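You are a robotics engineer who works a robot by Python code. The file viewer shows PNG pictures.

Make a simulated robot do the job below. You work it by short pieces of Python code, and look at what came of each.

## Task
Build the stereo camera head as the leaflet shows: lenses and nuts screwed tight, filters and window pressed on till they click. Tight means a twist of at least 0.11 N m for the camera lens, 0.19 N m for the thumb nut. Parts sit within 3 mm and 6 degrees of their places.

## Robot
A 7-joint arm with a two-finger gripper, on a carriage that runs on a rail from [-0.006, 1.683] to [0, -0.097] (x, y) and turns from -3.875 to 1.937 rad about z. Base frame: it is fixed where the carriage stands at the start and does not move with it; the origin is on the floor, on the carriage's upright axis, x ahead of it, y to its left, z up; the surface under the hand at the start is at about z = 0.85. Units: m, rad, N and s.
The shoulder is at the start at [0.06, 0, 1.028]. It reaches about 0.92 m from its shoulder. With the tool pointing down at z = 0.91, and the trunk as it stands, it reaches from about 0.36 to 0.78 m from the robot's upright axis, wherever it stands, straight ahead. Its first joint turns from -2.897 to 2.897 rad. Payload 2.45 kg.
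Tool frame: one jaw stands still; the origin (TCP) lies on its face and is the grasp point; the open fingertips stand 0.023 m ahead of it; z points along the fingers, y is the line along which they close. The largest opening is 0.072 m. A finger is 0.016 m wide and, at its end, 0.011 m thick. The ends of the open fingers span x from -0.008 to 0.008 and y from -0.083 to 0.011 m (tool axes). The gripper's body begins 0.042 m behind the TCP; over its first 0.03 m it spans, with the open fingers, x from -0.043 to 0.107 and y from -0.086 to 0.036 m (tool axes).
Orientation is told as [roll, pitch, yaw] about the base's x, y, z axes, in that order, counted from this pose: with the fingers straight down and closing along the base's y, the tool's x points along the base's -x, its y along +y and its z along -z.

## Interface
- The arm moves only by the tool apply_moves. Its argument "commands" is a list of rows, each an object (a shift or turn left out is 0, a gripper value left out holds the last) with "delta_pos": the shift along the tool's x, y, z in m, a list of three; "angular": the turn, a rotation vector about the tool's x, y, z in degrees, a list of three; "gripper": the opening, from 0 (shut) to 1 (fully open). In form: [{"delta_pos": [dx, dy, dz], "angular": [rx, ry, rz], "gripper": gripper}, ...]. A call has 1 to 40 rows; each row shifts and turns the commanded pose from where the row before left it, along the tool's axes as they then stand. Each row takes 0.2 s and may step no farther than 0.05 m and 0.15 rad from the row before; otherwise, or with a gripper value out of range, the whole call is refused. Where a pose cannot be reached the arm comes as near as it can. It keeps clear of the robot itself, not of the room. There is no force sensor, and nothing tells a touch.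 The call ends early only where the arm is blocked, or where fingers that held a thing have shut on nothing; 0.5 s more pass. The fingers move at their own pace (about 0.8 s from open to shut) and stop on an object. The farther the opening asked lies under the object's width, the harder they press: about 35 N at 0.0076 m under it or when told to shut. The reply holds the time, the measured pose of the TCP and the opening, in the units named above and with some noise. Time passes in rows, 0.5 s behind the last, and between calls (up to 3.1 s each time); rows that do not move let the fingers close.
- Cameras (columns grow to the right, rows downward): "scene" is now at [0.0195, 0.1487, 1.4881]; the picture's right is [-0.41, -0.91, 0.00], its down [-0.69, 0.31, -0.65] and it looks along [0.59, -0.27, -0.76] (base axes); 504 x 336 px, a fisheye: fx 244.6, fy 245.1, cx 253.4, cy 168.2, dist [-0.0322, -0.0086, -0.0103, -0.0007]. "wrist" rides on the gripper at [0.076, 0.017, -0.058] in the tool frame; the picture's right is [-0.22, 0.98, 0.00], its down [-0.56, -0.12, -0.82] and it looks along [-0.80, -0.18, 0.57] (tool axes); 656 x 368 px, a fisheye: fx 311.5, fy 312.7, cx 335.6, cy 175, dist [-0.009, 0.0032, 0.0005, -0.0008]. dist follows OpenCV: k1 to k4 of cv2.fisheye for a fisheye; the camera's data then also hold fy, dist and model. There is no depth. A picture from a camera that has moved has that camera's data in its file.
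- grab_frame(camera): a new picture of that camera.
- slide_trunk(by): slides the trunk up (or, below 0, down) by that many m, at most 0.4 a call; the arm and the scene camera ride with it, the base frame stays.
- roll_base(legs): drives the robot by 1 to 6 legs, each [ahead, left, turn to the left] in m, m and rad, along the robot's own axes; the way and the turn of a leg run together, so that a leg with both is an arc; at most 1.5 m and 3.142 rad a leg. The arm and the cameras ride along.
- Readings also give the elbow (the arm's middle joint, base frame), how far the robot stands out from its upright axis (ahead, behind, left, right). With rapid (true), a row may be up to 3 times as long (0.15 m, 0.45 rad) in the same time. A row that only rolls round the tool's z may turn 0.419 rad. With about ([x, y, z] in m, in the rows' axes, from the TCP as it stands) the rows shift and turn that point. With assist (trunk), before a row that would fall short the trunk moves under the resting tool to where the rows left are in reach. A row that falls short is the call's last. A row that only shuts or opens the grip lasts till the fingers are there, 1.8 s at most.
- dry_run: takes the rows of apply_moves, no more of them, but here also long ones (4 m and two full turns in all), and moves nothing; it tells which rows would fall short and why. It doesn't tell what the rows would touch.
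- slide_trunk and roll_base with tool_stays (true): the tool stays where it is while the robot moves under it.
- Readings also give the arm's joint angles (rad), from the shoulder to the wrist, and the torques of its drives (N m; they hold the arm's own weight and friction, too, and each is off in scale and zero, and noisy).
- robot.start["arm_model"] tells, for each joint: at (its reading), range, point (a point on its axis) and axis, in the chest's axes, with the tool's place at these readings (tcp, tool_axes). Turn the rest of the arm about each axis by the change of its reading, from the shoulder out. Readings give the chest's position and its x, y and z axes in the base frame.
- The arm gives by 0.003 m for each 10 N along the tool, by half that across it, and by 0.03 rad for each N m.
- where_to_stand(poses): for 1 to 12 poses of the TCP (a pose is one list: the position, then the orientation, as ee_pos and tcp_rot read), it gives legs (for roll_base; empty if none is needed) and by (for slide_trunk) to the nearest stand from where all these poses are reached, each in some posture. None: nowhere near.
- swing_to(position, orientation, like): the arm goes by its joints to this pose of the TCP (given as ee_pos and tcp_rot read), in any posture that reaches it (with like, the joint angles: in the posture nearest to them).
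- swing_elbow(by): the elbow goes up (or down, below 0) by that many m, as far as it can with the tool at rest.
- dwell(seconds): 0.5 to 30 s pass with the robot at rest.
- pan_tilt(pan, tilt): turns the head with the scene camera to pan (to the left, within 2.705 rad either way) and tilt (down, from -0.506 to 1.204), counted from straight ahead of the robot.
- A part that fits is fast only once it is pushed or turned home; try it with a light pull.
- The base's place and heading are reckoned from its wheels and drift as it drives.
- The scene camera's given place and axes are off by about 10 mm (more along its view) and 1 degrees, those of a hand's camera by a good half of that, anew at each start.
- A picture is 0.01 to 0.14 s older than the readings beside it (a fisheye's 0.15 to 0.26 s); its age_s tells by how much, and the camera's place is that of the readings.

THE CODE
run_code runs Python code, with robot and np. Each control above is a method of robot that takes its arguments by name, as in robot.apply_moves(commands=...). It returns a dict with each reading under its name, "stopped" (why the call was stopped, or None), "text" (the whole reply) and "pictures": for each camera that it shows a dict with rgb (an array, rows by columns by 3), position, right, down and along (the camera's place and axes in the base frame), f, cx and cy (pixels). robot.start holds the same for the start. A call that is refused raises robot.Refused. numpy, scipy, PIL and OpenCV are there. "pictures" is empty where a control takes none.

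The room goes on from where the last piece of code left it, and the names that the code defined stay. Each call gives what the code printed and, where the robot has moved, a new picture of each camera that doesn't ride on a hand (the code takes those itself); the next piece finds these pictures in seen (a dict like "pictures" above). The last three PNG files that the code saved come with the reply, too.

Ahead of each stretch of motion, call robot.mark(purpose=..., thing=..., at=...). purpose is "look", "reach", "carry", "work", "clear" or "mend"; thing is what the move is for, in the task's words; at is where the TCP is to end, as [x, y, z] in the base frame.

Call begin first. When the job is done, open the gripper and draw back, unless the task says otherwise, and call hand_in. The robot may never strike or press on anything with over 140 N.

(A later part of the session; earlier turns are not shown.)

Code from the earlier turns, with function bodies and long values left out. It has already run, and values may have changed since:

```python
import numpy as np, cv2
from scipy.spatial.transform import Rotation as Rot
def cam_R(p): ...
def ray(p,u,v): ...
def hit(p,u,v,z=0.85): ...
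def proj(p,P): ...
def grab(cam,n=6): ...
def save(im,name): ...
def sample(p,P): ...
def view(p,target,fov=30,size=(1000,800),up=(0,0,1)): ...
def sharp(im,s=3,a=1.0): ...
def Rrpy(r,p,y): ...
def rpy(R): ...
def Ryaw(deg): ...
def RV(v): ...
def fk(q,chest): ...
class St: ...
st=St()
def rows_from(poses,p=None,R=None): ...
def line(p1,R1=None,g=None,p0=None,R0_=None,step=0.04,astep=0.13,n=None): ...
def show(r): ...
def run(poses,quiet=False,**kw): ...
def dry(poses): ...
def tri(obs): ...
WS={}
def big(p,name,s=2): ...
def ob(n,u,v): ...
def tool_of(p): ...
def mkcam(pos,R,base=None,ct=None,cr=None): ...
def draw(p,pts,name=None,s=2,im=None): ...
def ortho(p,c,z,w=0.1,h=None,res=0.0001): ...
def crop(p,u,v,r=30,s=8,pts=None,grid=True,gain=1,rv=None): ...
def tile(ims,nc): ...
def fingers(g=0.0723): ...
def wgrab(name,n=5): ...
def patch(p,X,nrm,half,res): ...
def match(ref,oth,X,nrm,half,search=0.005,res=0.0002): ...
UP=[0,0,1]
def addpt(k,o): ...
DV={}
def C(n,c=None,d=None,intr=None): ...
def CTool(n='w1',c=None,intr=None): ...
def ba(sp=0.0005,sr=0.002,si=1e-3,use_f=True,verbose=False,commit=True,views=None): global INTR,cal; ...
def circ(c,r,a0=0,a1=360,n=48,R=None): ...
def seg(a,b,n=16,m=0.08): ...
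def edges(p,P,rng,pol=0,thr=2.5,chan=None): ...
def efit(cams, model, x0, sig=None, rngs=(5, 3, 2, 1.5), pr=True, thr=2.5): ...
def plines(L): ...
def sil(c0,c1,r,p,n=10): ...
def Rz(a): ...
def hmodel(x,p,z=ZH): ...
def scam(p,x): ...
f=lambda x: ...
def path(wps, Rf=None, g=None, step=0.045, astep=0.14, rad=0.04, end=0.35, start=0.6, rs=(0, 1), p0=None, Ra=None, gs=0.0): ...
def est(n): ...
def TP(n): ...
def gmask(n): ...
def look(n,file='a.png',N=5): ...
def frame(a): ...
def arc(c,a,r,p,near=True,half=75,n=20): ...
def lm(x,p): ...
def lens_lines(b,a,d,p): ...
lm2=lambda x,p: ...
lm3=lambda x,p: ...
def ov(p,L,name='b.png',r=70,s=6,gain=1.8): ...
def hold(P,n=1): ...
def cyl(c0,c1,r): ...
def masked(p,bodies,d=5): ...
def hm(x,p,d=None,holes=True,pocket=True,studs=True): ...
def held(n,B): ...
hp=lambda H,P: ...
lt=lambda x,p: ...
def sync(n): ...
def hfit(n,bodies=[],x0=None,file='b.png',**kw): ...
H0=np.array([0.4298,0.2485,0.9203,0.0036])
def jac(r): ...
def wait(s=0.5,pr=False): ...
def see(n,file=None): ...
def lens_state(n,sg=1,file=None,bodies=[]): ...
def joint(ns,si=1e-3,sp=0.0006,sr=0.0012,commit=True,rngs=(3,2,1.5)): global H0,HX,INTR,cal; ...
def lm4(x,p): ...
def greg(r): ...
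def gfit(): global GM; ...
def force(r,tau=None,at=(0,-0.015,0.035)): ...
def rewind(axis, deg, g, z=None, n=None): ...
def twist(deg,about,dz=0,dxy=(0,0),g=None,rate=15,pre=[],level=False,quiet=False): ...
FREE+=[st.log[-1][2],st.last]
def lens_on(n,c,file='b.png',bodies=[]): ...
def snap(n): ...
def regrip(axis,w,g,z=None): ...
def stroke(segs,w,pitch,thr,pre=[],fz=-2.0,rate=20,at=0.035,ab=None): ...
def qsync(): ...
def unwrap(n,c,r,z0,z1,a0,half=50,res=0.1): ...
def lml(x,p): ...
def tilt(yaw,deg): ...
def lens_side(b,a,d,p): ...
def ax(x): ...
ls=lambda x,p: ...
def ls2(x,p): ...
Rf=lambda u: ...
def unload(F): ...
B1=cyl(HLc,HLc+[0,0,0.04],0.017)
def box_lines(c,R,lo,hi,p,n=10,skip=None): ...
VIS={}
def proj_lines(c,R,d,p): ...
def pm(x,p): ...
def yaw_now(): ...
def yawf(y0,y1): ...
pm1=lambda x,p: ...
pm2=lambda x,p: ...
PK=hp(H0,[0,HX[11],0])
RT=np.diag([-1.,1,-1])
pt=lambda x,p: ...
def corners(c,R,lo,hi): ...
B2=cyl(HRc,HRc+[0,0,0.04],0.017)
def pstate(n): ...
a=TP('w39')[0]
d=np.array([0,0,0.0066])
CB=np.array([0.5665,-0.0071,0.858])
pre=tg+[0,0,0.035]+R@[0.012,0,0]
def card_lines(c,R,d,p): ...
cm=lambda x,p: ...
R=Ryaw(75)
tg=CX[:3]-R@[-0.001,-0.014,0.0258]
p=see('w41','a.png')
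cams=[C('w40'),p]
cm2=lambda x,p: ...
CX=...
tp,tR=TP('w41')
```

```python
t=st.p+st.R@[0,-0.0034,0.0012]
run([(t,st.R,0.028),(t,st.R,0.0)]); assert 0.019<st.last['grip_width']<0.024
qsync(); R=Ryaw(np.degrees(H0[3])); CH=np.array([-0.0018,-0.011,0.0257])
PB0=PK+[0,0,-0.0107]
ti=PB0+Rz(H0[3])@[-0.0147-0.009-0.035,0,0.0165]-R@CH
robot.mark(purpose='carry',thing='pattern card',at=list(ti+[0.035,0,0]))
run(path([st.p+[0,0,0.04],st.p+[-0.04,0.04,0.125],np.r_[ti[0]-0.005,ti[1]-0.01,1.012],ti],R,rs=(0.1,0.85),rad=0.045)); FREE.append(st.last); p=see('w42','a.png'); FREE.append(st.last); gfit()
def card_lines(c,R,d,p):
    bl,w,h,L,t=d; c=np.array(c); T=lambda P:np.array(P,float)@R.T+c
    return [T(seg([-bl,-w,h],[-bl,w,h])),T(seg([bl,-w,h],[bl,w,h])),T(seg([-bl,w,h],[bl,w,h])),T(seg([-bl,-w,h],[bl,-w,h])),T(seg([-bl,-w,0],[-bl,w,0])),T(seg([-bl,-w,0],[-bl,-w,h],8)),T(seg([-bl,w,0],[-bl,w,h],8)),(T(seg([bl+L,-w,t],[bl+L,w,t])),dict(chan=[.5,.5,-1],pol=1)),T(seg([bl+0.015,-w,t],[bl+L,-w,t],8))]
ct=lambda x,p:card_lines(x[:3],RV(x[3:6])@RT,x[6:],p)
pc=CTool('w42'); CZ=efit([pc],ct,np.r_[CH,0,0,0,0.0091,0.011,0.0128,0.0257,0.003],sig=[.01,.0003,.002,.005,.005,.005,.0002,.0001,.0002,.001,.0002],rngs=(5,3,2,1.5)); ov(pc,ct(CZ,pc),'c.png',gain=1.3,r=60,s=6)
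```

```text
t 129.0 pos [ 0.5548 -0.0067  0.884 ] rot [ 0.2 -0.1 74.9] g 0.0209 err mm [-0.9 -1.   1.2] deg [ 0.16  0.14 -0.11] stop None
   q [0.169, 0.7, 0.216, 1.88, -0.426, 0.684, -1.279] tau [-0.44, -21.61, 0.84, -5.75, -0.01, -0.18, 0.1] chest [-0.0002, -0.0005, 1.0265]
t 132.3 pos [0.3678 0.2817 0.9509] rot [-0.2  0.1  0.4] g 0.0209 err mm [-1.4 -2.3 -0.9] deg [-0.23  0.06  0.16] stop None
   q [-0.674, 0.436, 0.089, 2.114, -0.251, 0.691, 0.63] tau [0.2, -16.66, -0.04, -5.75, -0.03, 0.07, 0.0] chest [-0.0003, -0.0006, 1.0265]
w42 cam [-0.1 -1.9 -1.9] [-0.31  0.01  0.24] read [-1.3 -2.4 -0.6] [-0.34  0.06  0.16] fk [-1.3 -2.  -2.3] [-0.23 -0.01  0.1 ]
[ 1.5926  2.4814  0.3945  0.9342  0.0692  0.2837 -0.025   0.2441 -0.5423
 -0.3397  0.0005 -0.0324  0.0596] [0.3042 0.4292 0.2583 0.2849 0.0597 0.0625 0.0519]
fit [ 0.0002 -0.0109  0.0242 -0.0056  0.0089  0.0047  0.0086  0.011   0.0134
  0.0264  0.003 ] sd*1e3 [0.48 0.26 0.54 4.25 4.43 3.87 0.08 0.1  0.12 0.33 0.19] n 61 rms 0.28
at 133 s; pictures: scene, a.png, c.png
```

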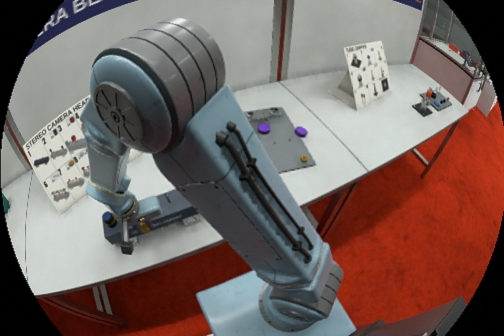

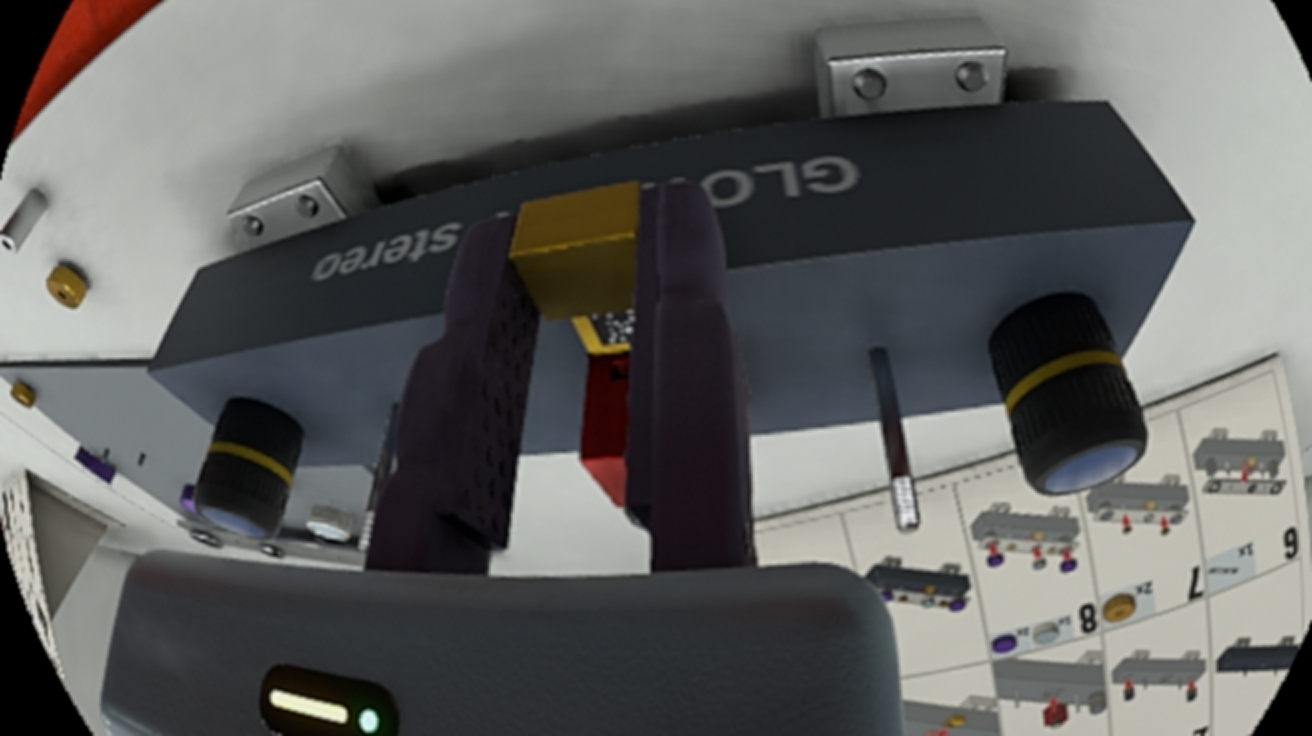

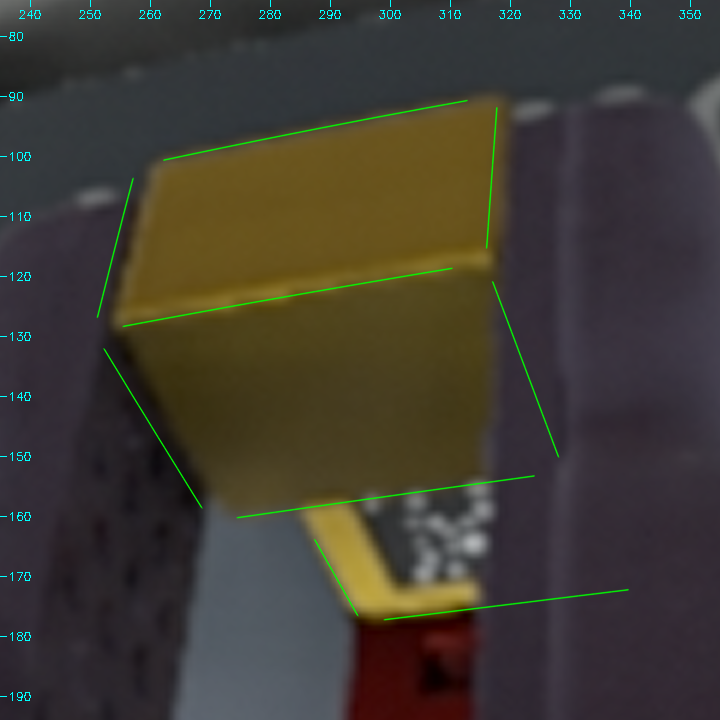

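```python
PRB=corners(PB0,Rz(H0[3]),[-.0148,-.018,0.01],[.02,.018,.05])
H=hfit('w42',[held('w42',corners(CH,RT,[-.009,-.011,0],[.035,.011,.013])),B1,B2,PRB],holes=False,pocket=False,file=None); snap('w42')
def tube_lines(c,a,r,h,ri,p,bottom=True):
    c=np.array(c,float); a=np.array(a,float); a/=np.linalg.norm(a); Fm=frame(a)
    M=sil(c,c+a*h,r,p,12)+[circ(c+a*h,r,n=24,R=Fm)]
    if ri: M+=[circ(c+a*h,ri,n=20,R=Fm)]
    if bottom: M+=[arc(c,a,r,p,n=10)]
    return M
def card_all(c,R,d,p):
    bl,w,h,L,t=d; T=lambda P:np.array(P,float)@R.T+c
    return box_lines(c,R,[-bl,-w,0],[bl,w,h],p,8,'c')
def mat_lines(x):
    c=np.array([x[0],x[1],x[2]]); R=Rz(x[3])
    return [seg(c,c+R@[0.33,0,0],40,.01),seg(c,c+R@[0,-0.35,0],40,.01)]
ns=['w15','w16','w31','w35','w36','w39','w40','w41']
def scene_fit(ns,model,x0,sig,sp,sr,bodies=lambda n:[],rngs=(3,2,1.5,1.2),thr=2.5):
    x=np.r_[x0,np.concatenate([DV[n] for n in ns])]; xp=x.copy(); o=len(x0); sg=np.r_[sig,np.concatenate([[a]*3+[b]*3 for a,b in zip(sp,sr)])]
    base=[masked(C(n),bodies(n)) for n in ns]
    def cam(j,x):
        q=C(ns[j],d=x[o+6*j:o+6*j+6]); b=base[j]
        for k in ('position','right','down','along'): b[k]=q[k]
        return b
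    for rng in rngs:
        E=[]
        for j,n in enumerate(ns):
            q=cam(j,x); e=[edges(q,m[0],rng,**{'thr':thr,**m[1]}) if isinstance(m,tuple) else edges(q,m,rng,thr=thr) for m in model(x[:o],q,n)]; E.append([np.concatenate([a[k] for a in e]) for k in range(3)])
        def rv(x,j):
            q=cam(j,x); e,nr,ok=E[j]; return ((proj(q,np.vstack(plines(model(x[:o],q,ns[j]))))-e)*nr).sum(1)[ok]
        for it in range(3):
            A=np.diag(1/sg**2); b=(x-xp)/sg**2; rs=[]
            for j in range(len(ns)):
                r=rv(x,j); ks=list(range(o))+list(range(o+6*j,o+6*j+6)); rs.append(r)
                Jj=np.array([(rv(x+1e-6*np.eye(len(x))[k],j)-r)/1e-6 for k in ks]).T; w=1/(1+(r/(0.4 if rng<3 else 1.0))**2)/0.5**2
                A[np.ix_(ks,ks)]+=Jj.T@(Jj*w[:,None]); b[ks]+=Jj.T@(w*r)
            x=x-np.linalg.solve(A,b)
    sd=np.sqrt(np.diag(np.linalg.inv(A))); print(x[:o],'\nsd',(sd[:o]*1000).round(2))
    D={}
    for j,n in enumerate(ns):
        d=x[o+6*j:o+6*j+6]; D[n]=d.copy(); print('  ',n,(d[:3]*1000).round(2),np.degrees(d[3:]).round(2),'med',np.median(np.abs(rs[j])).round(2),len(rs[j]))
    return x[:o],D
def box_lines(c,R,lo,hi,p,n=10,skip=None):
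    lo=np.array(lo,float);hi=np.array(hi,float); v=R.T@(p['position']-c); M=[]; cache=p.setdefault('_vis%d'%id(p),{})
    for k in range(3):
        i,j=[m for m in range(3) if m!=k]
        for si in (0,1):
            for sj in (0,1):
                vi=v[i]>hi[i] if si else v[i]<lo[i]; vj=v[j]>hi[j] if sj else v[j]<lo[j]
                if not cache.setdefault((skip,k,si,sj),vi or vj): continue
                if skip=='c' and k==1 and si==1 and sj==0: continue
                a=lo.copy(); a[i]=(lo,hi)[si][i]; a[j]=(lo,hi)[sj][j]; b=a.copy(); b[k]=hi[k]
                M.append(seg(c+R@a,c+R@b,n))
    return M
def sm(x,p,n):
    z=x[2]; M=mat_lines(x)+card_all(np.array([x[4],x[5],z]),Rz(x[6]),np.r_[x[7:10],.026,.003],p)+tube_lines([x[10],x[11],z],UP,x[12],x[13],x[14] if n in('w40','w41') else 0,p)+tube_lines([x[15],x[16],z],UP,x[17],x[18],0,p,False)
    if n in('w40','w41'): M+=hm(H0,p,holes=False,pocket=False,studs=False)
    return M
SX,D=scene_fit(ns,sm,[0.4765,0.0535,0.858,-0.178,0.566,-0.007,1.29,0.009,0.011,0.013,0.6055,-0.0608,0.0065,0.030,0.003,0.6735,-0.069,0.0175,0.0165],[.005]*3+[.02,.005,.005,.05]+[.002]*3+[.005]*2+[.002]*3+[.005]*2+[.003]*2,[.0002]*6+[.0007]*2,[.001]*8,lambda n:[B1,B2]+([PRB] if n>'w37' else []),rngs=(4,3,2,1.5,1.2))
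DV['w40']=D['w40']; DV['w41']=D['w41']
for n,f in (('w41','a.png'),('w31','b.png')): p=C(n); save(draw(p,{str(i):P for i,P in enumerate(plines(sm(SX,p,n)))}),f)
tp,tR=TP('w41'); print('card in tool w41',tR.T@(np.r_[SX[4:6],SX[2]]-tp),tR.T@np.array(UP))
```

```text
fit [ 0.4294  0.2476  0.9196  0.0064  0.0002 -0.0017] sd*1e3 [0.07 0.04 0.05 0.52 0.33 0.79] n 148 rms 0.24
  snap [0.5 0.5 0.8] [-0.01  0.1  -0.13]
[ 0.4752  0.0503  0.8581 -0.1755  0.5666 -0.0079  1.2907  0.0086  0.0108
  0.0139  0.6057 -0.0629  0.0068  0.0301  0.0031  0.6741 -0.0713  0.0185
  0.0165] 
sd [0.12 0.19 0.11 0.68 0.16 0.23 4.1  0.05 0.03 0.07 0.22 0.29 0.03 0.08
 0.04 0.31 0.31 0.07 0.13]
   w15 [-0.46  0.1   0.06] [-0.08  0.   -0.02] med 0.27 187
   w16 [ 0.39 -0.3  -0.32] [-0.    0.01  0.02] med 0.34 186
   w31 [ 0.57 -0.83  0.34] [ 0.01  0.11 -0.18] med 0.21 117
   w35 [-0.71 -0.82  0.86] [0.04 0.13 0.01] med 0.27 170
   w36 [0.08 0.78 0.37] [0.02 0.12 0.07] med 0.28 158
   w39 [-0.24 -0.16  0.5 ] [ 0.04 -0.04  0.03] med 0.36 156
   w40 [ 0.54 -0.08  0.05] [-0.06 -0.05 -0.06] med 0.18 290
   w41 [ 1.01 -0.26 -0.37] [-0.04 -0.   -0.1 ] med 0.19 267
card in tool w41 [-0.001  -0.0141  0.0268] [-0.0005  0.001  -1.    ]
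at 133 s; pictures: a.png, b.png
```

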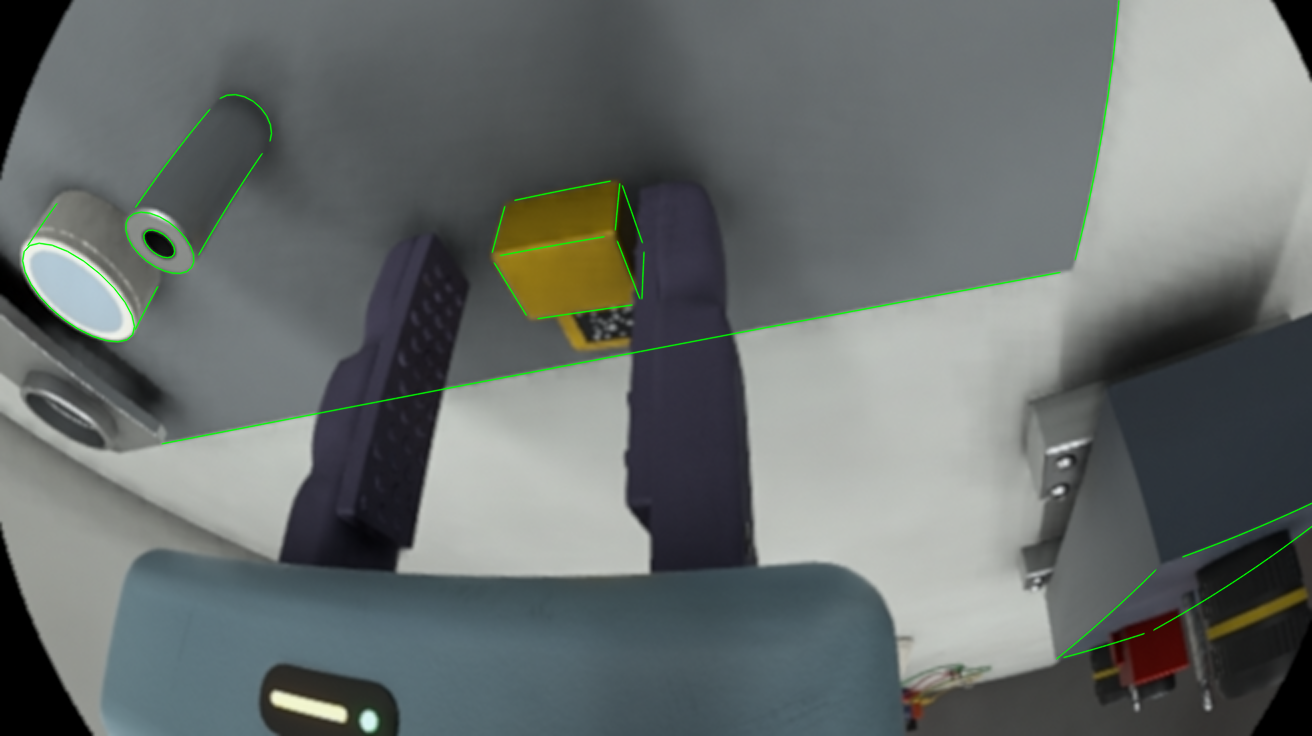

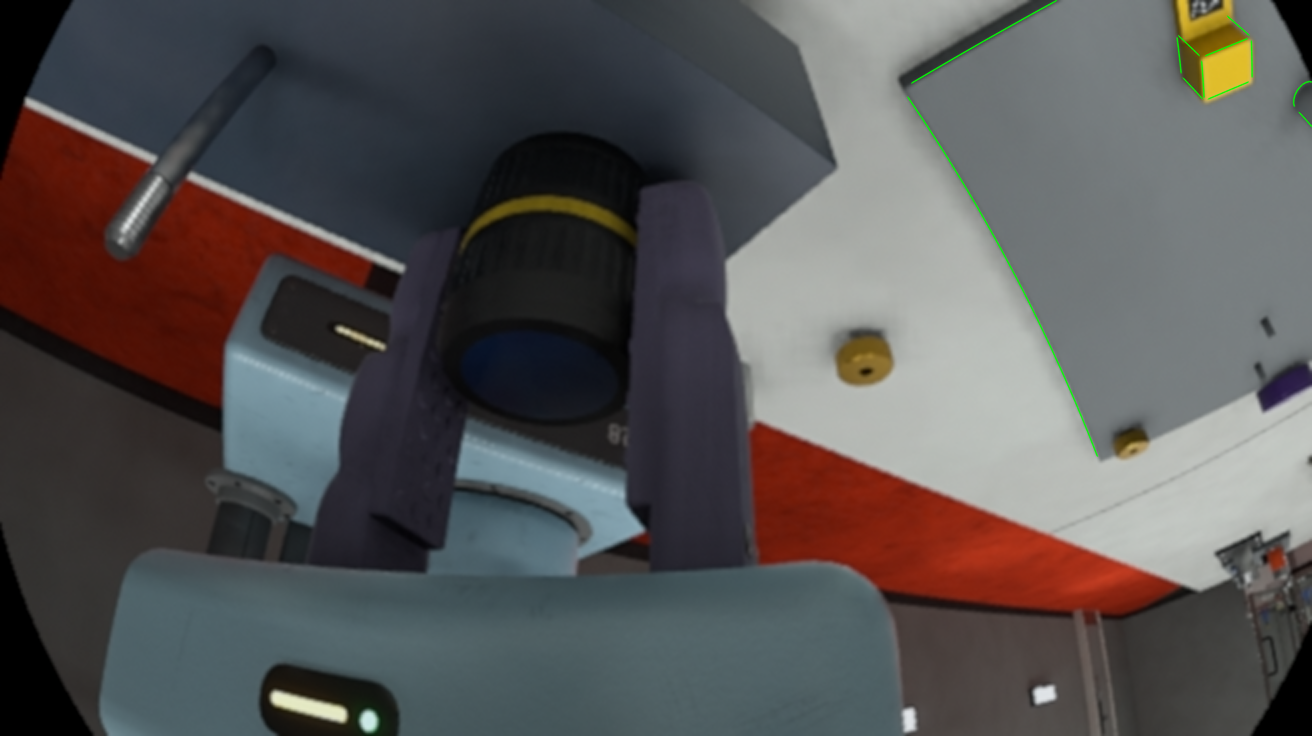

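```python
tp,tR=TP('w41'); c41=tR.T@(np.r_[SX[4:6],SX[2]]-tp); R41=tR.T@Rz(SX[6])
ye=dict(chan=[.7,.3,-1])
def cl2(c,R,d):
    bl,w,h,L,t,f,wb=d; T=lambda P:np.array(P,float)@R.T+c
    return [(T(seg([-bl,-w,0],[-bl,w,0],20)),ye),(T(seg([-bl,-w,0],[-bl,-w,h],10)),ye),(T(seg([bl+L,-w,t],[bl+L,-0.002,t],10)),dict(pol=1,**ye)),(T(seg([bl+0.015,-wb,t],[bl+L,-wb,t],10)),dict(pol=1,**ye)),T(seg([f,-w,h],[f,w*.5,h],20)),T(seg([-bl,w,0],[-bl,w,h],10))]
a=CTool('w41'); b=CTool('w42')
d=efit([a],lambda x,p:cl2(c41,R41,x),[0.0088,0.0108,0.0139,0.026,0.003,0.0086,0.0108],sig=[.001,.001,1e-5,.002,1e-5,.001,.001],rngs=(3,2,1.5),thr=1.5)
z=efit([b],lambda x,p:cl2(x[:3],RV(x[3:6])@RT,d),[-0.001,-0.0105,0.0257,0,0,0],sig=[.002,.0003,.002,.004,.004,.004],rngs=(3,2,1.5),thr=1.5)
save(tile([ov(a,cl2(c41,R41,d),None,gain=1.3,r=50,s=7),ov(b,cl2(z[:3],RV(z[3:6])@RT,d),None,gain=1.3,r=50,s=7)],2),'a.png')
def pat(p,c,R,m):
    X,Y=np.meshgrid(np.arange(0.023-m,0.031+m,0.00005),np.arange(-0.009-m,-0.001+m,0.00005)); return sample(p,np.stack([X,Y,0*X+0.003],-1)@R.T+c).mean(-1)
m=cv2.matchTemplate(pat(b,z[:3],RV(z[3:6])@RT,0.002),pat(a,c41,R41,0),cv2.TM_CCOEFF_NORMED); j,i=np.unravel_index(m.argmax(),m.shape); print('speckle shift mm',(i-40)*.05,(j-40)*.05,m.max())
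print([(l[2]['ee_pos'][2],fk(l[2]['joint angles'],np.array(l[2]['chest position']))[0][2].round(4)) for l in st.log[-3:]])
CH=z[:3]; CRr=RV(z[3:6])@RT; TIP=CH+CRr@[d[0]+d[3],0,0.0015]
SL=PB0+Rz(H0[3])@[-0.0147,0,0.017]
print('slot-tip',1000*(SL-held('w42',TIP)),np.degrees(Rot.from_matrix(TP('w42')[1]@CRr@Rz(-H0[3])).as_rotvec()))
```

```text
fit [0.0085 0.0108 0.0139 0.026  0.003  0.0087 0.0115] sd*1e3 [0.03 0.03 0.01 0.08 0.01 0.05 0.05] n 86 rms 0.16
fit [-0.0016 -0.011   0.0262 -0.0021 -0.0149  0.0054] sd*1e3 [0.14 0.12 0.14 3.5  2.49 3.09] n 64 rms 0.29
speckle shift mm -0.2 0.15000000000000002 0.9869816
[(0.8843, np.float64(0.8834)), (0.884, np.float64(0.8821)), (0.9509, np.float64(0.9495))]
slot-tip [ 9.8079  1.9238 -0.4083] [-0.2128 -0.7312 -0.2248]
at 133 s; pictures: a.png
```

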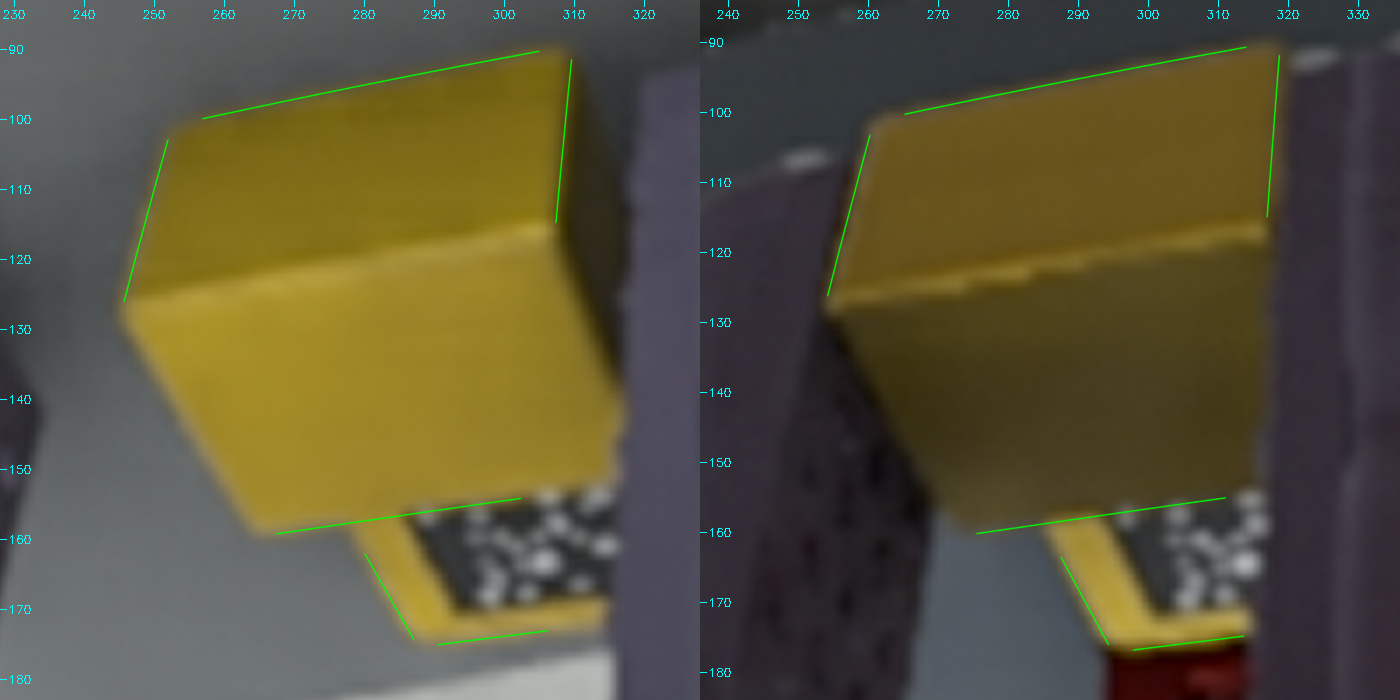

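```python
TIP=TIP+[0,0.0001,0.0001]; CBD=corners(CH,RT,[-.009,-.011,0],[.035,.011,.013])
def cstate(n):
    p=see(n); H=hfit(n,[held(n,CBD),B1,B2,PRB],holes=False,pocket=False,file=None); snap(n); p=C(n)
    print('slot-tip',1000*(SL-held(n,TIP)),force(st.last,st.tau))
    sl=PB0+np.array([[-.0147,y,z] for y,z in [(-.0115,.015),(.0115,.015),(.0115,.019),(-.0115,.019),(-.0115,.015)]])@Rz(H0[3]).T
    fc=PB0+np.array([[-.0147,y,z] for y,z in [(-.018,.0107),(-.018,.04),(.018,.04)]])@Rz(H0[3]).T
    save(tile([crop(p,295,185,r=35,rv=50,s=9,gain=1.8),crop(p,295,185,r=35,rv=50,s=9,gain=1.8,pts=[sl,fc])],2),'a.png')
sync('w42'); d=SL-[0.002,0,0]-held('w42',TIP)
run([(st.p+d-[0.003,0,0],st.R,None),(st.p+d,st.R,None)]); cstate('w43')
```

```text
t 133.5 pos [0.3764 0.2855 0.9502] rot [-0.3  0.1  0.4] g 0.0209 err mm [-0.6  1.3 -0.7] deg [-0.01 -0.07  0.08] stop None
   q [-0.663, 0.45, 0.087, 2.089, -0.255, 0.705, 0.614] tau [0.19, -16.97, -0.18, -5.53, -0.01, 0.01, 0.07] chest [-0.0001, -0.0005, 1.0265]
w43 cam [1.  0.1 0.1] [ 0.   -0.19  0.13] read [-0.8  1.3 -0.7] [-0.01 -0.07  0.08] fk [-0.1 -0.6 -2. ] [ 0.1  -0.19 -0.01]
fit [ 0.4298  0.2488  0.9205  0.0063 -0.0003 -0.0038] sd*1e3 [0.05 0.03 0.04 0.47 0.33 0.81] n 180 rms 0.31
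  snap [ 0.2 -0.7  0. ] [ 0.02  0.22 -0.12]
slot-tip [1.5714 0.1511 0.2435] [-0.04 -0.05 -0.71 -0.01]
at 134 s; pictures: scene, a.png
```

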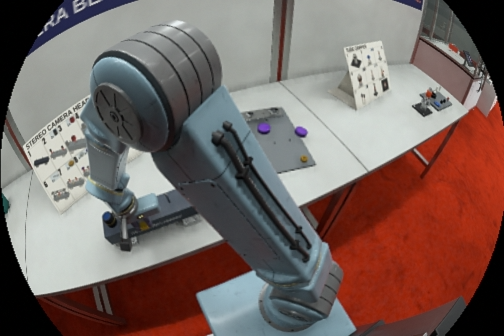

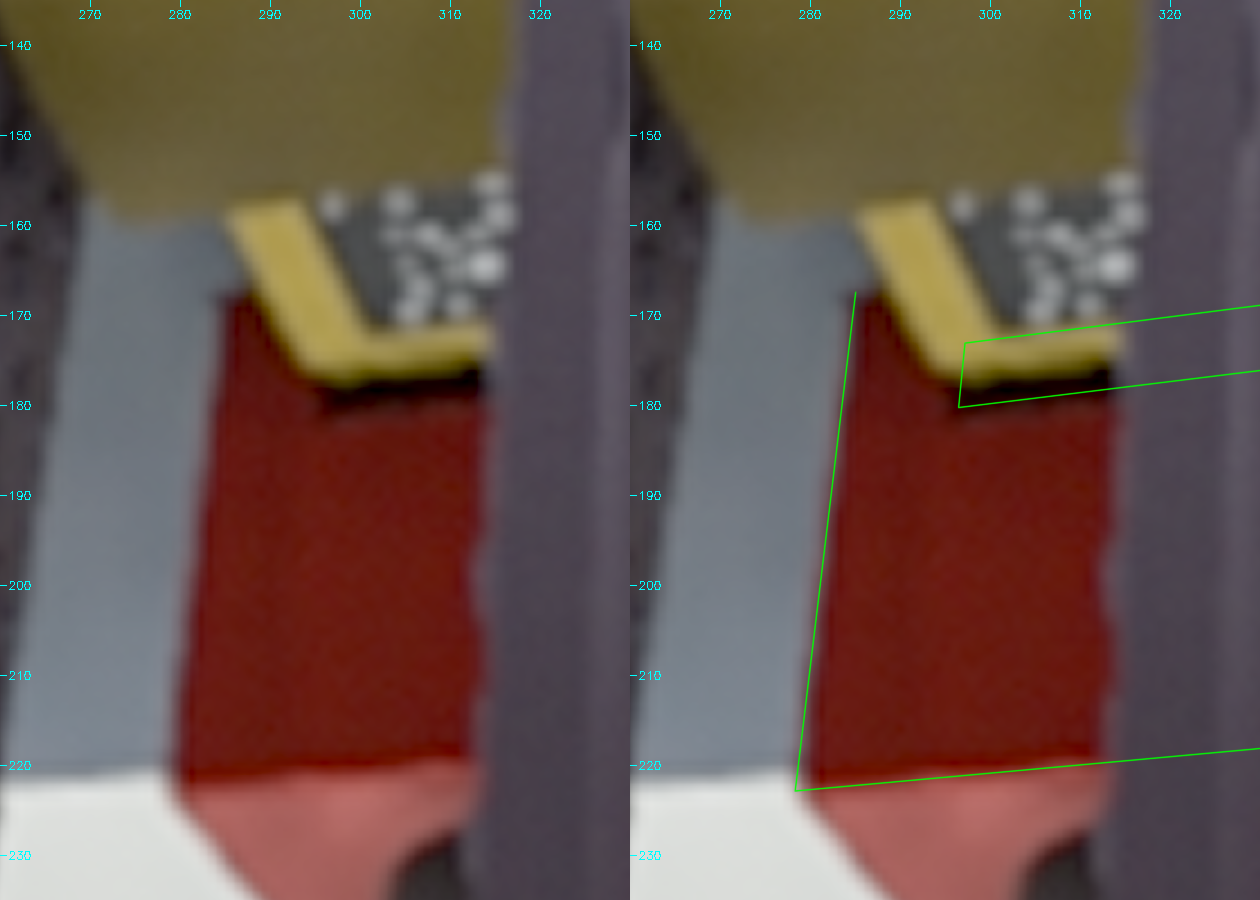

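```python
sync('w43'); robot.mark(purpose='work',thing='pattern card (slide into the projector)',at=list(st.p+[0.0276,0,0]))
run([(st.p+[0.002,0.0002,0.0003],st.R,None),(st.p+[0.0045,0.0002,0.0003],st.R,None)]); cstate('w44')
```

```text
t 134.7 pos [0.3809 0.2848 0.9496] rot [-0.3  0.   0.2] g 0.0209 err mm [-1.1  0.6 -1.4] deg [ 0.03 -0.2  -0.08] stop None
   q [-0.66, 0.457, 0.087, 2.075, -0.258, 0.714, 0.607] tau [0.05, -17.48, -0.28, -6.65, -0.06, -0.2, 0.02] chest [-0.0002, -0.0006, 1.0265]
w44 cam [ 0.9  0.2 -0.6] [-0.09 -0.28  0.1 ] read [-1.   0.6 -1.4] [ 0.03 -0.2  -0.08] fk [-1.1  0.9 -2. ] [ 0.05 -0.25  0.08]
fit [ 0.4301  0.2477  0.9199  0.0066  0.0006 -0.0038] sd*1e3 [0.05 0.03 0.04 0.43 0.31 0.79] n 194 rms 0.31
  snap [-0.   0.4  0.6] [-0.03  0.22 -0.14]
slot-tip [-3.0586 -0.6556  0.273 ] [ 0.77  1.15 -0.04 -0.04]
at 135 s; pictures: scene, a.png
```

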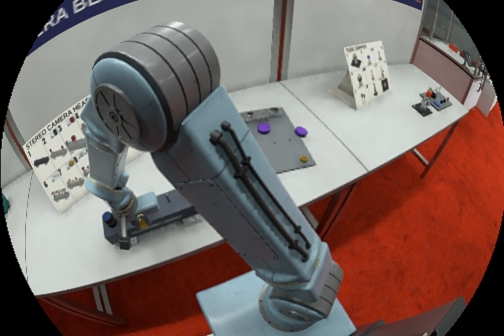

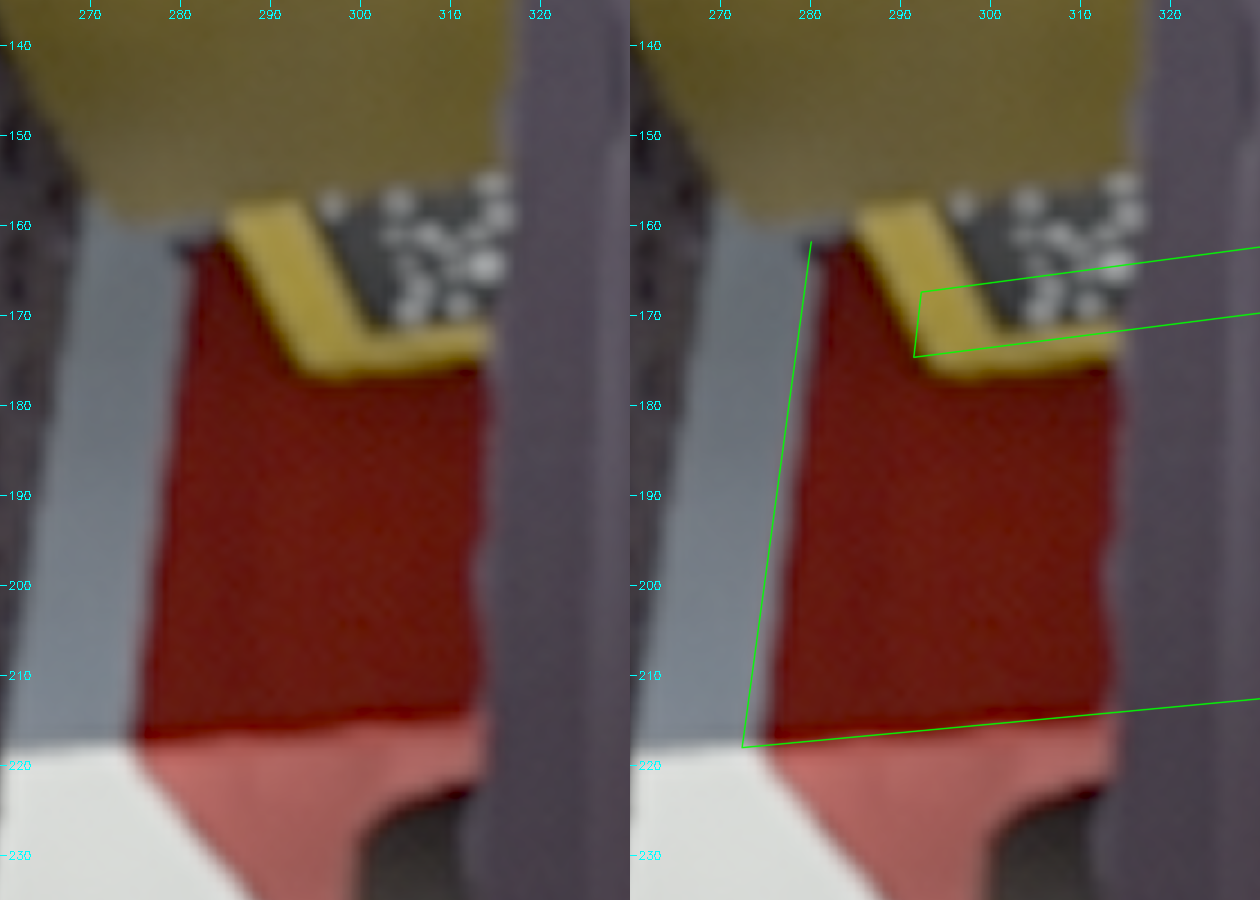

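```python
run([(st.p+[0.0025,-0.0004,0.0],st.R,None)]); cstate('w45')
```

```text
t 135.9 pos [0.3832 0.2845 0.9494] rot [-0.3  0.   0.2] g 0.0209 err mm [-1.3  0.7 -1.6] deg [ 0.03 -0.2  -0.08] stop None
   q [-0.654, 0.459, 0.087, 2.07, -0.258, 0.717, 0.602] tau [0.53, -17.27, -0.19, -6.14, -0.14, -0.07, 0.02] chest [-0.0002, -0.0005, 1.0265]
w45 cam [ 1.6  0.5 -0.3] [-0.05 -0.2   0.07] read [-1.3  0.7 -1.6] [ 0.03 -0.09  0.09] fk [-0.8  0.5 -1.8] [ 0.09 -0.25 -0.07]
fit [ 0.4302  0.2477  0.9198  0.0063 -0.0001 -0.0019] sd*1e3 [0.05 0.03 0.04 0.43 0.31 0.78] n 200 rms 0.32
  snap [-0.3  0.3  0.6] [ 0.01  0.11 -0.12]
slot-tip [-5.6078 -0.495   0.1636] [ 0.26  0.33 -0.33 -0.03]
at 136 s; pictures: scene, a.png
```

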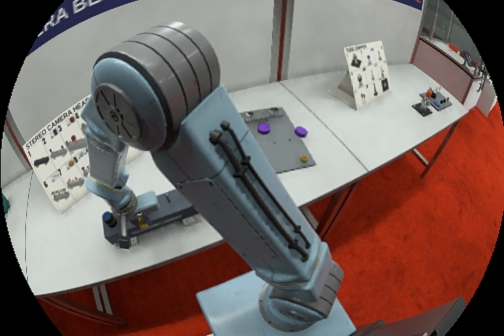

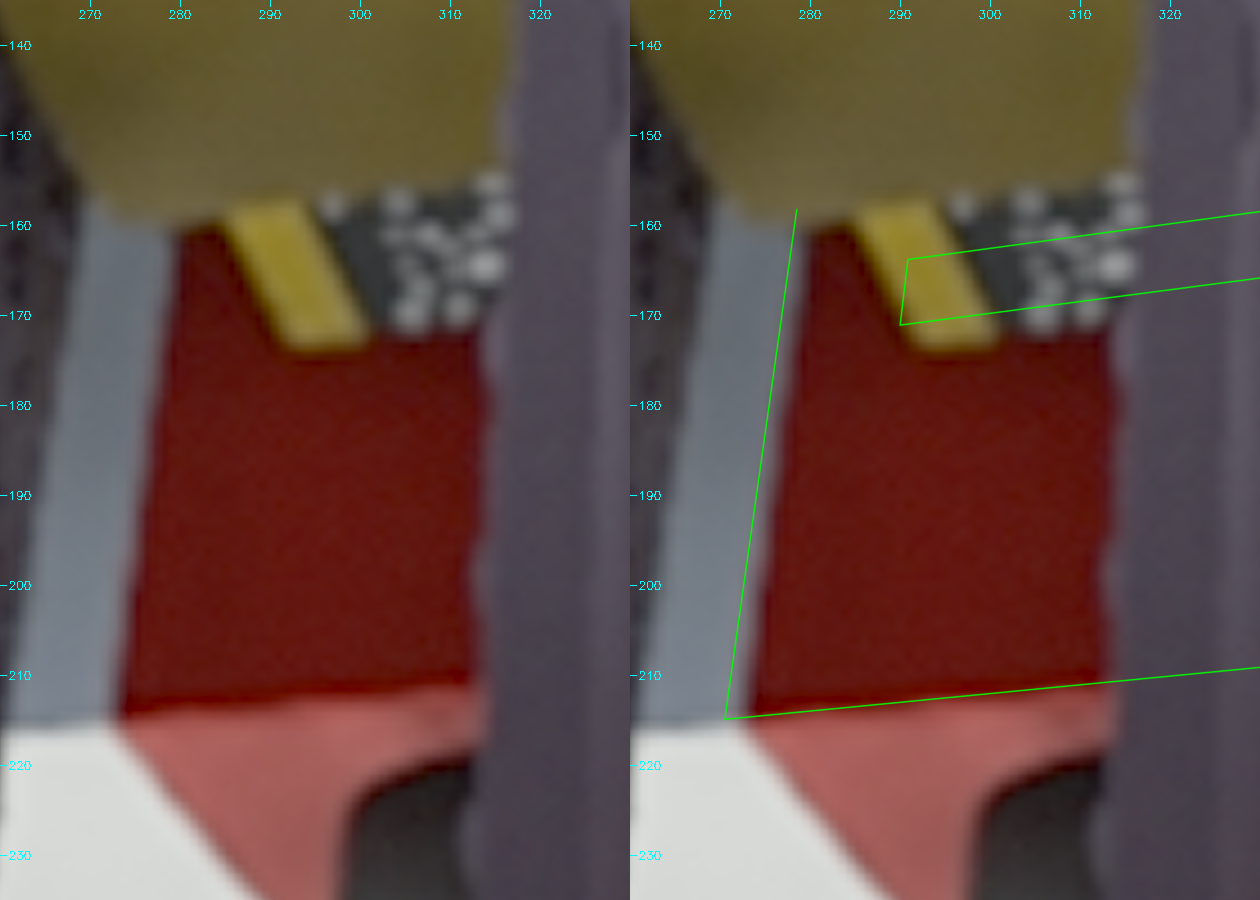

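```python
run([(st.p+[x,-0.0002,0.0001],st.R,None) for x in (0.005,0.011,0.016,0.0195,0.0212)]); cstate('w46'); big(WS['w46'],'b.png')
```

```text
t 137.7 pos [0.4036 0.2849 0.9507] rot [-0.3  0.2  0.4] g 0.0209 err mm [-2.1  1.3 -0.4] deg [0.03 0.03 0.09] stop None
   q [-0.627, 0.487, 0.086, 2.012, -0.267, 0.756, 0.557] tau [0.89, -19.15, -0.02, -6.96, -0.08, -0.4, 0.05] chest [-0.0004, -0.0006, 1.0265]
w46 cam [-1.6  2.2  0. ] [ 0.   -0.16  0.08] read [-2.1  1.3 -0.4] [0.03 0.03 0.09] fk [-1.3  0.5 -1.8] [-0.02 -0.07  0.02]
fit [ 0.4285  0.2487  0.9197  0.0062  0.0012 -0.0018] sd*1e3 [0.03 0.02 0.03 0.34 0.29 0.75] n 214 rms 0.32
  snap [ 1.4 -0.7  0.6] [-0.07  0.11 -0.12]
slot-tip [-26.2768  -0.516   -0.6051] [2.22 1.24 0.51 0.04]
at 138 s; pictures: scene, a.png, b.png
```

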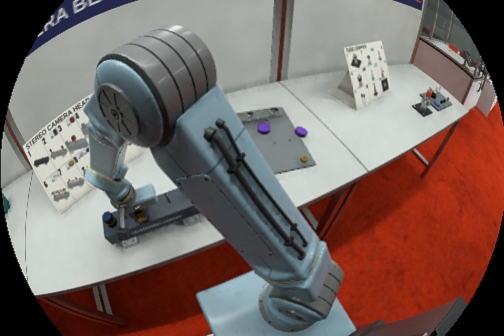

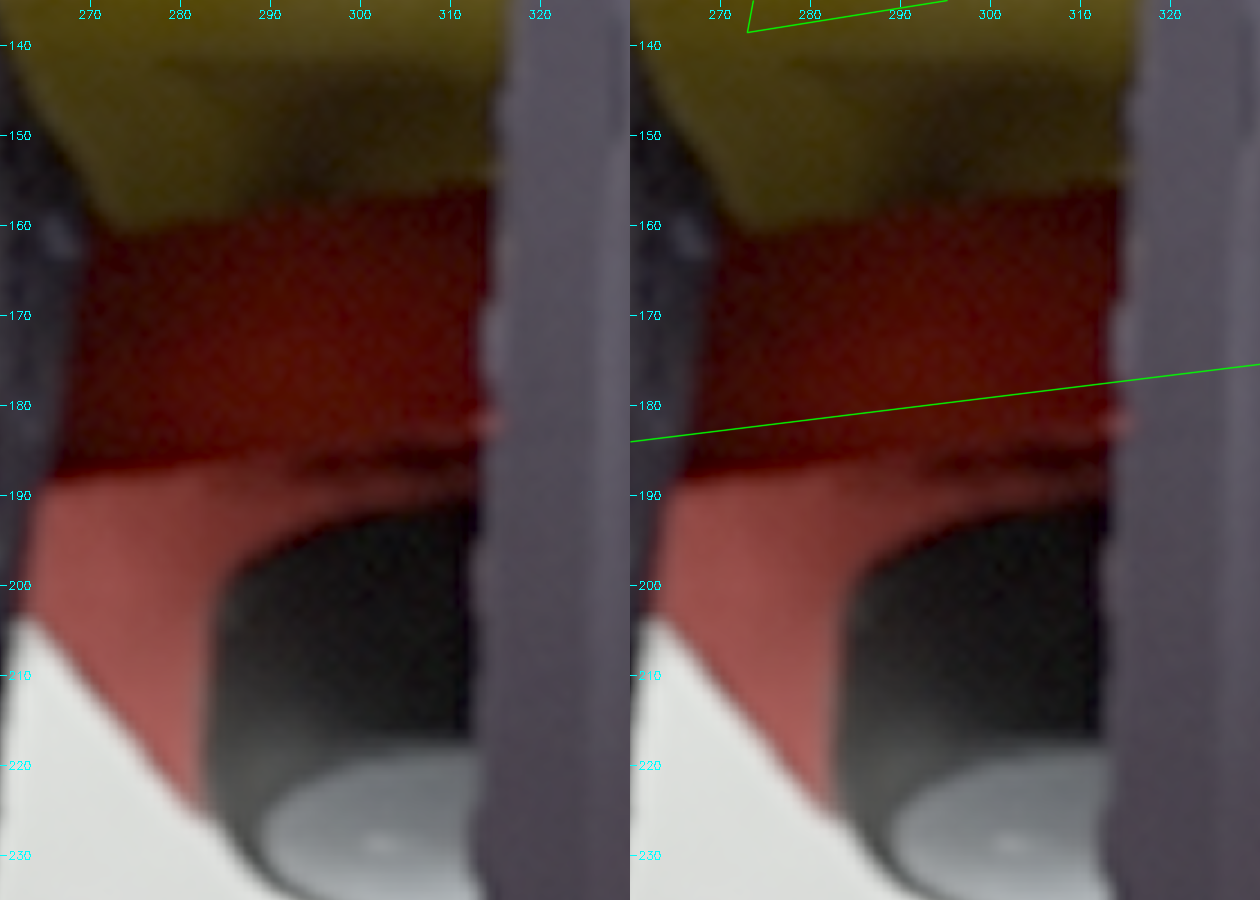

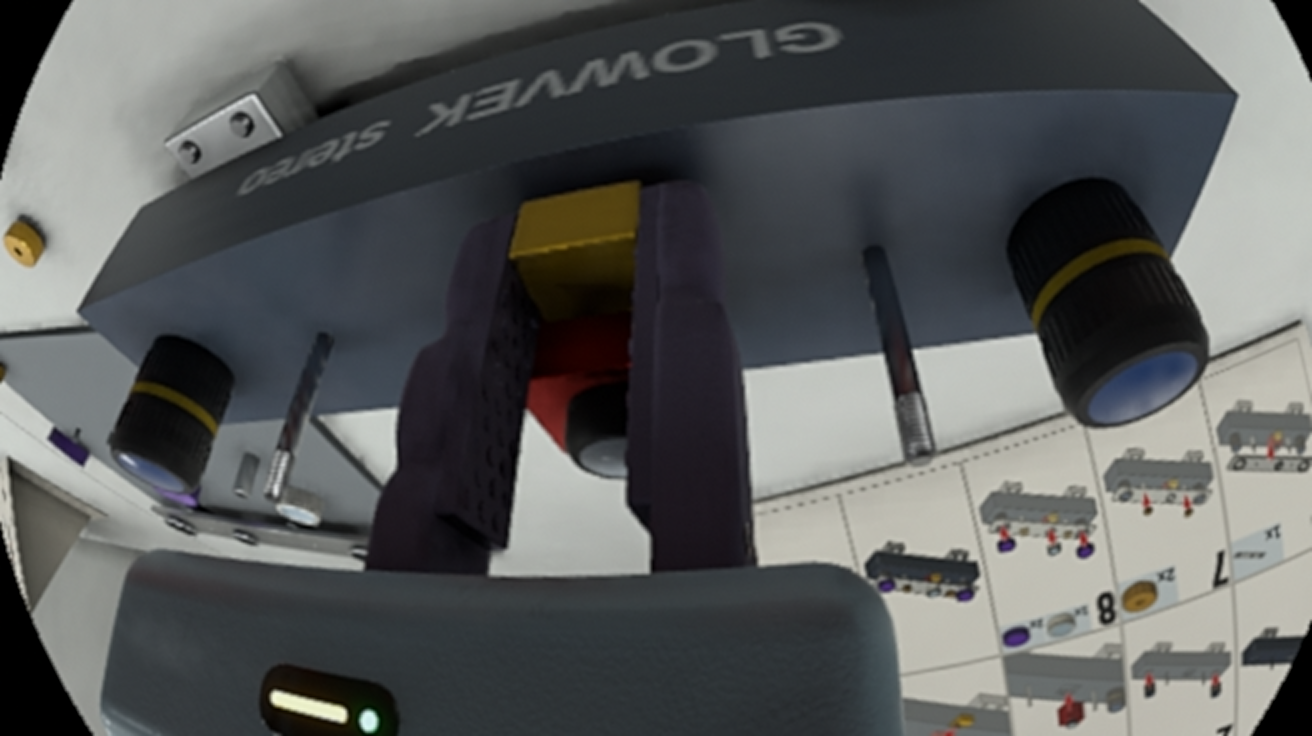

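```python
run([(st.p+[0.0008,-0.0004,-0.0008],st.R,None)]); cstate('w47')
```

```text
t 138.4 pos [0.4036 0.2849 0.9507] rot [-0.3  0.2  0.4] g 0.0209 err mm [-2.9  1.7  0.4] deg [0.03 0.03 0.09] stop None
   q [-0.625, 0.487, 0.086, 2.014, -0.267, 0.754, 0.557] tau [-0.11, -18.12, -0.37, -7.79, -0.18, -0.43, 0.07] chest [-0.0003, -0.0006, 1.0265]
w47 cam [-2.4  2.6  0.8] [ 0.   -0.16  0.08] read [-2.9  1.7  0.4] [0.03 0.03 0.09] fk [-2.1  0.9 -1. ] [-0.02 -0.07  0.02]
fit [ 0.4285  0.2487  0.9197  0.0062  0.0011 -0.0017] sd*1e3 [0.03 0.02 0.03 0.34 0.29 0.76] n 214 rms 0.32
  snap [ 1.4 -0.7  0.6] [-0.06  0.1  -0.12]
slot-tip [-26.282   -0.4926  -0.6107] [2.36 1.26 0.12 0.01]
at 139 s; pictures: scene, a.png
```

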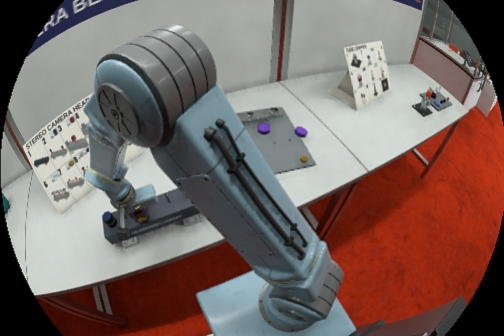

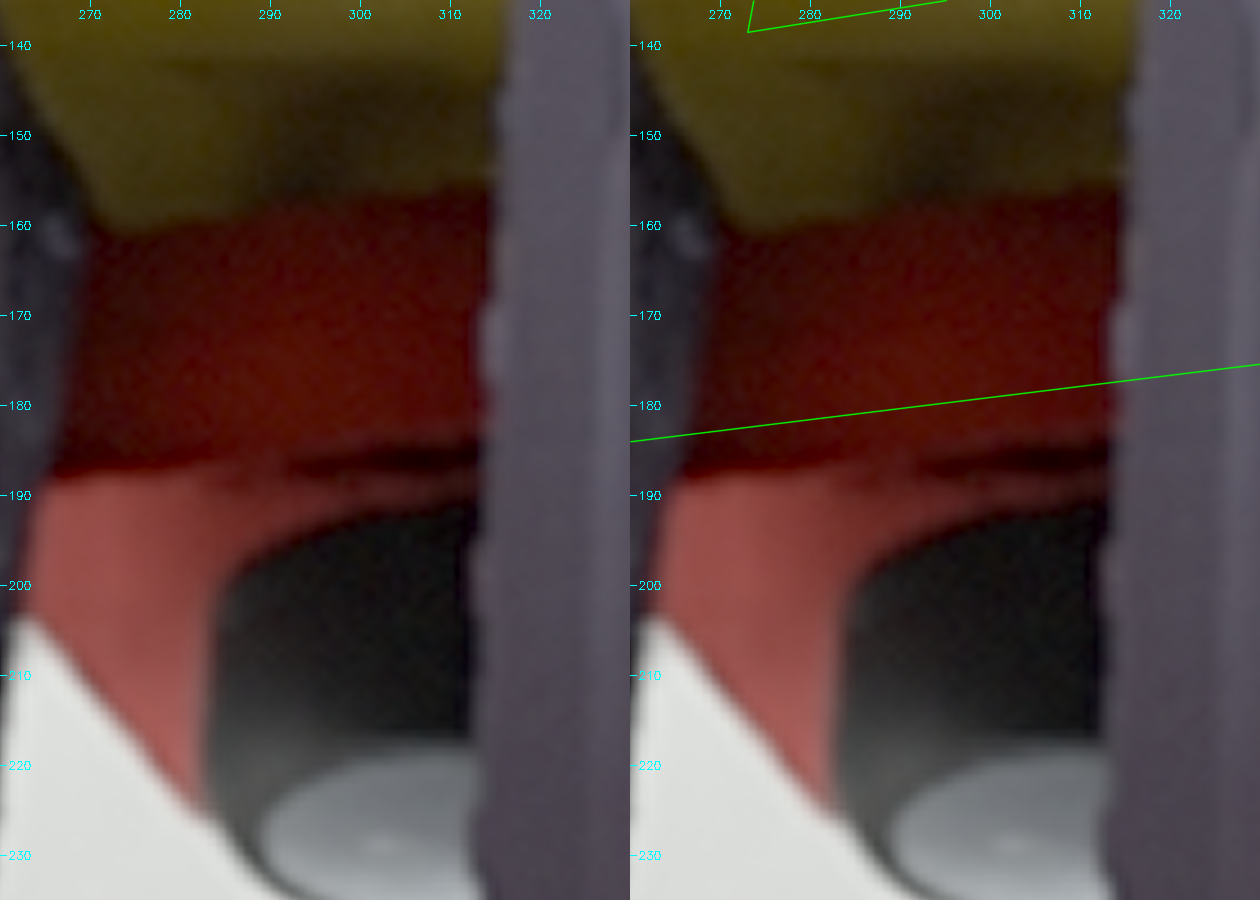

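```python
sync('w47'); a=st.p.copy(); st.p=a+[0.001,0,-0.0005]
robot.mark(purpose='clear',thing='pattern card',at=list(a+[-0.02,0.006,0.025]))
run([(st.p,st.R,0.034),(a+[-0.002,0.005,0.002],st.R,None),(a+[-0.012,0.006,0.018],st.R,None)]); FREE.append(st.last); p=see('w48','a.png')
CRB=corners(PB0,Rz(H0[3]),[-.034,-.011,0.015],[0,.011,.03])
H=hfit('w48',[B1,B2,PRB,CRB],holes=False,pocket=False,file=None); snap('w48'); p=C('w48')
def pr6(x,p):
    R=RV(x[3:6])@Rz(H0[3]); c=PB0+x[:3]; T=lambda P:np.array(P,float)@R.T+c; hx,hy,h,rb,hb,rg=0.0147,0.018,0.0399,0.0107,0.0499,0.0085
    return [T(seg([-hx,-hy,.012],[-hx,-hy,h])),T(seg([-hx,-hy,h],[-hx,hy,h])),T(seg([-hx,-hy,h],[hx,-hy,h])),T(circ([0,0,hb],rg))]+sil(T([0,0,h]),T([0,0,hb-.001]),rb,p,6)
x=efit([p],pr6,np.zeros(6),sig=[.0007,.0007,.001,.03,.03,.02],rngs=(7,5,3,2,1.5))
cd=lambda x,p:[m for m in box_lines(x[:3],RV(x[3:6])@Rz(H0[3]),[-.0086,-.0108,0],[.0086,.0108,.0139],p,12,'c')]
c0=PB0+[-0.0147-0.0086,0,0.015]; y=efit([p],cd,np.r_[c0,0,0,0],sig=[.003,.001,.001,.02,.03,.02],rngs=(7,5,3,2,1.5)); print('card rel mm',(y[:3]-c0)*1000)
ov(p,pr6(x,p)+cd(y,p),r=70,s=6)
```

```text
t 140.2 pos [0.392  0.2904 0.9678] rot [0.1 0.  0.3] g 0.0333 err mm [-1.3 -0.3 -1.8] deg [ 0.48 -0.21  0.06] stop None
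   q [-0.644, 0.442, 0.093, 2.026, -0.267, 0.782, 0.567] tau [0.33, -17.29, -0.07, -6.56, -0.09, 0.14, -0.05] chest [0.0, -0.0004, 1.0265]
w48 cam [ 1.2 -0.9 -0.2] [ 0.39 -0.38  0.18] read [-0.4 -0.4 -0.4] [ 0.54 -0.21  0.06] fk [-0.8 -1.  -2.7] [ 0.51 -0.32  0.17]
fit [ 0.4305  0.2478  0.9207  0.0068  0.0004 -0.0033] sd*1e3 [0.04 0.03 0.04 0.37 0.34 0.88] n 205 rms 0.3
  snap [-0.4  0.2 -0.3] [-0.02  0.19 -0.15]
fit [-0.      0.0008  0.0007  0.0017  0.0005 -0.0018] sd*1e3 [0.32 0.25 0.29 3.18 4.97 6.48] n 78 rms 0.33
fit [ 0.4054  0.2737  0.9248  0.0048 -0.0443  0.0111] sd*1e3 [0.17 0.12 0.19 6.46 6.61 4.4 ] n 78 rms 0.28
card rel mm [-1.0184  0.4481  0.1595]
at 141 s; pictures: scene, a.png, b.png
```

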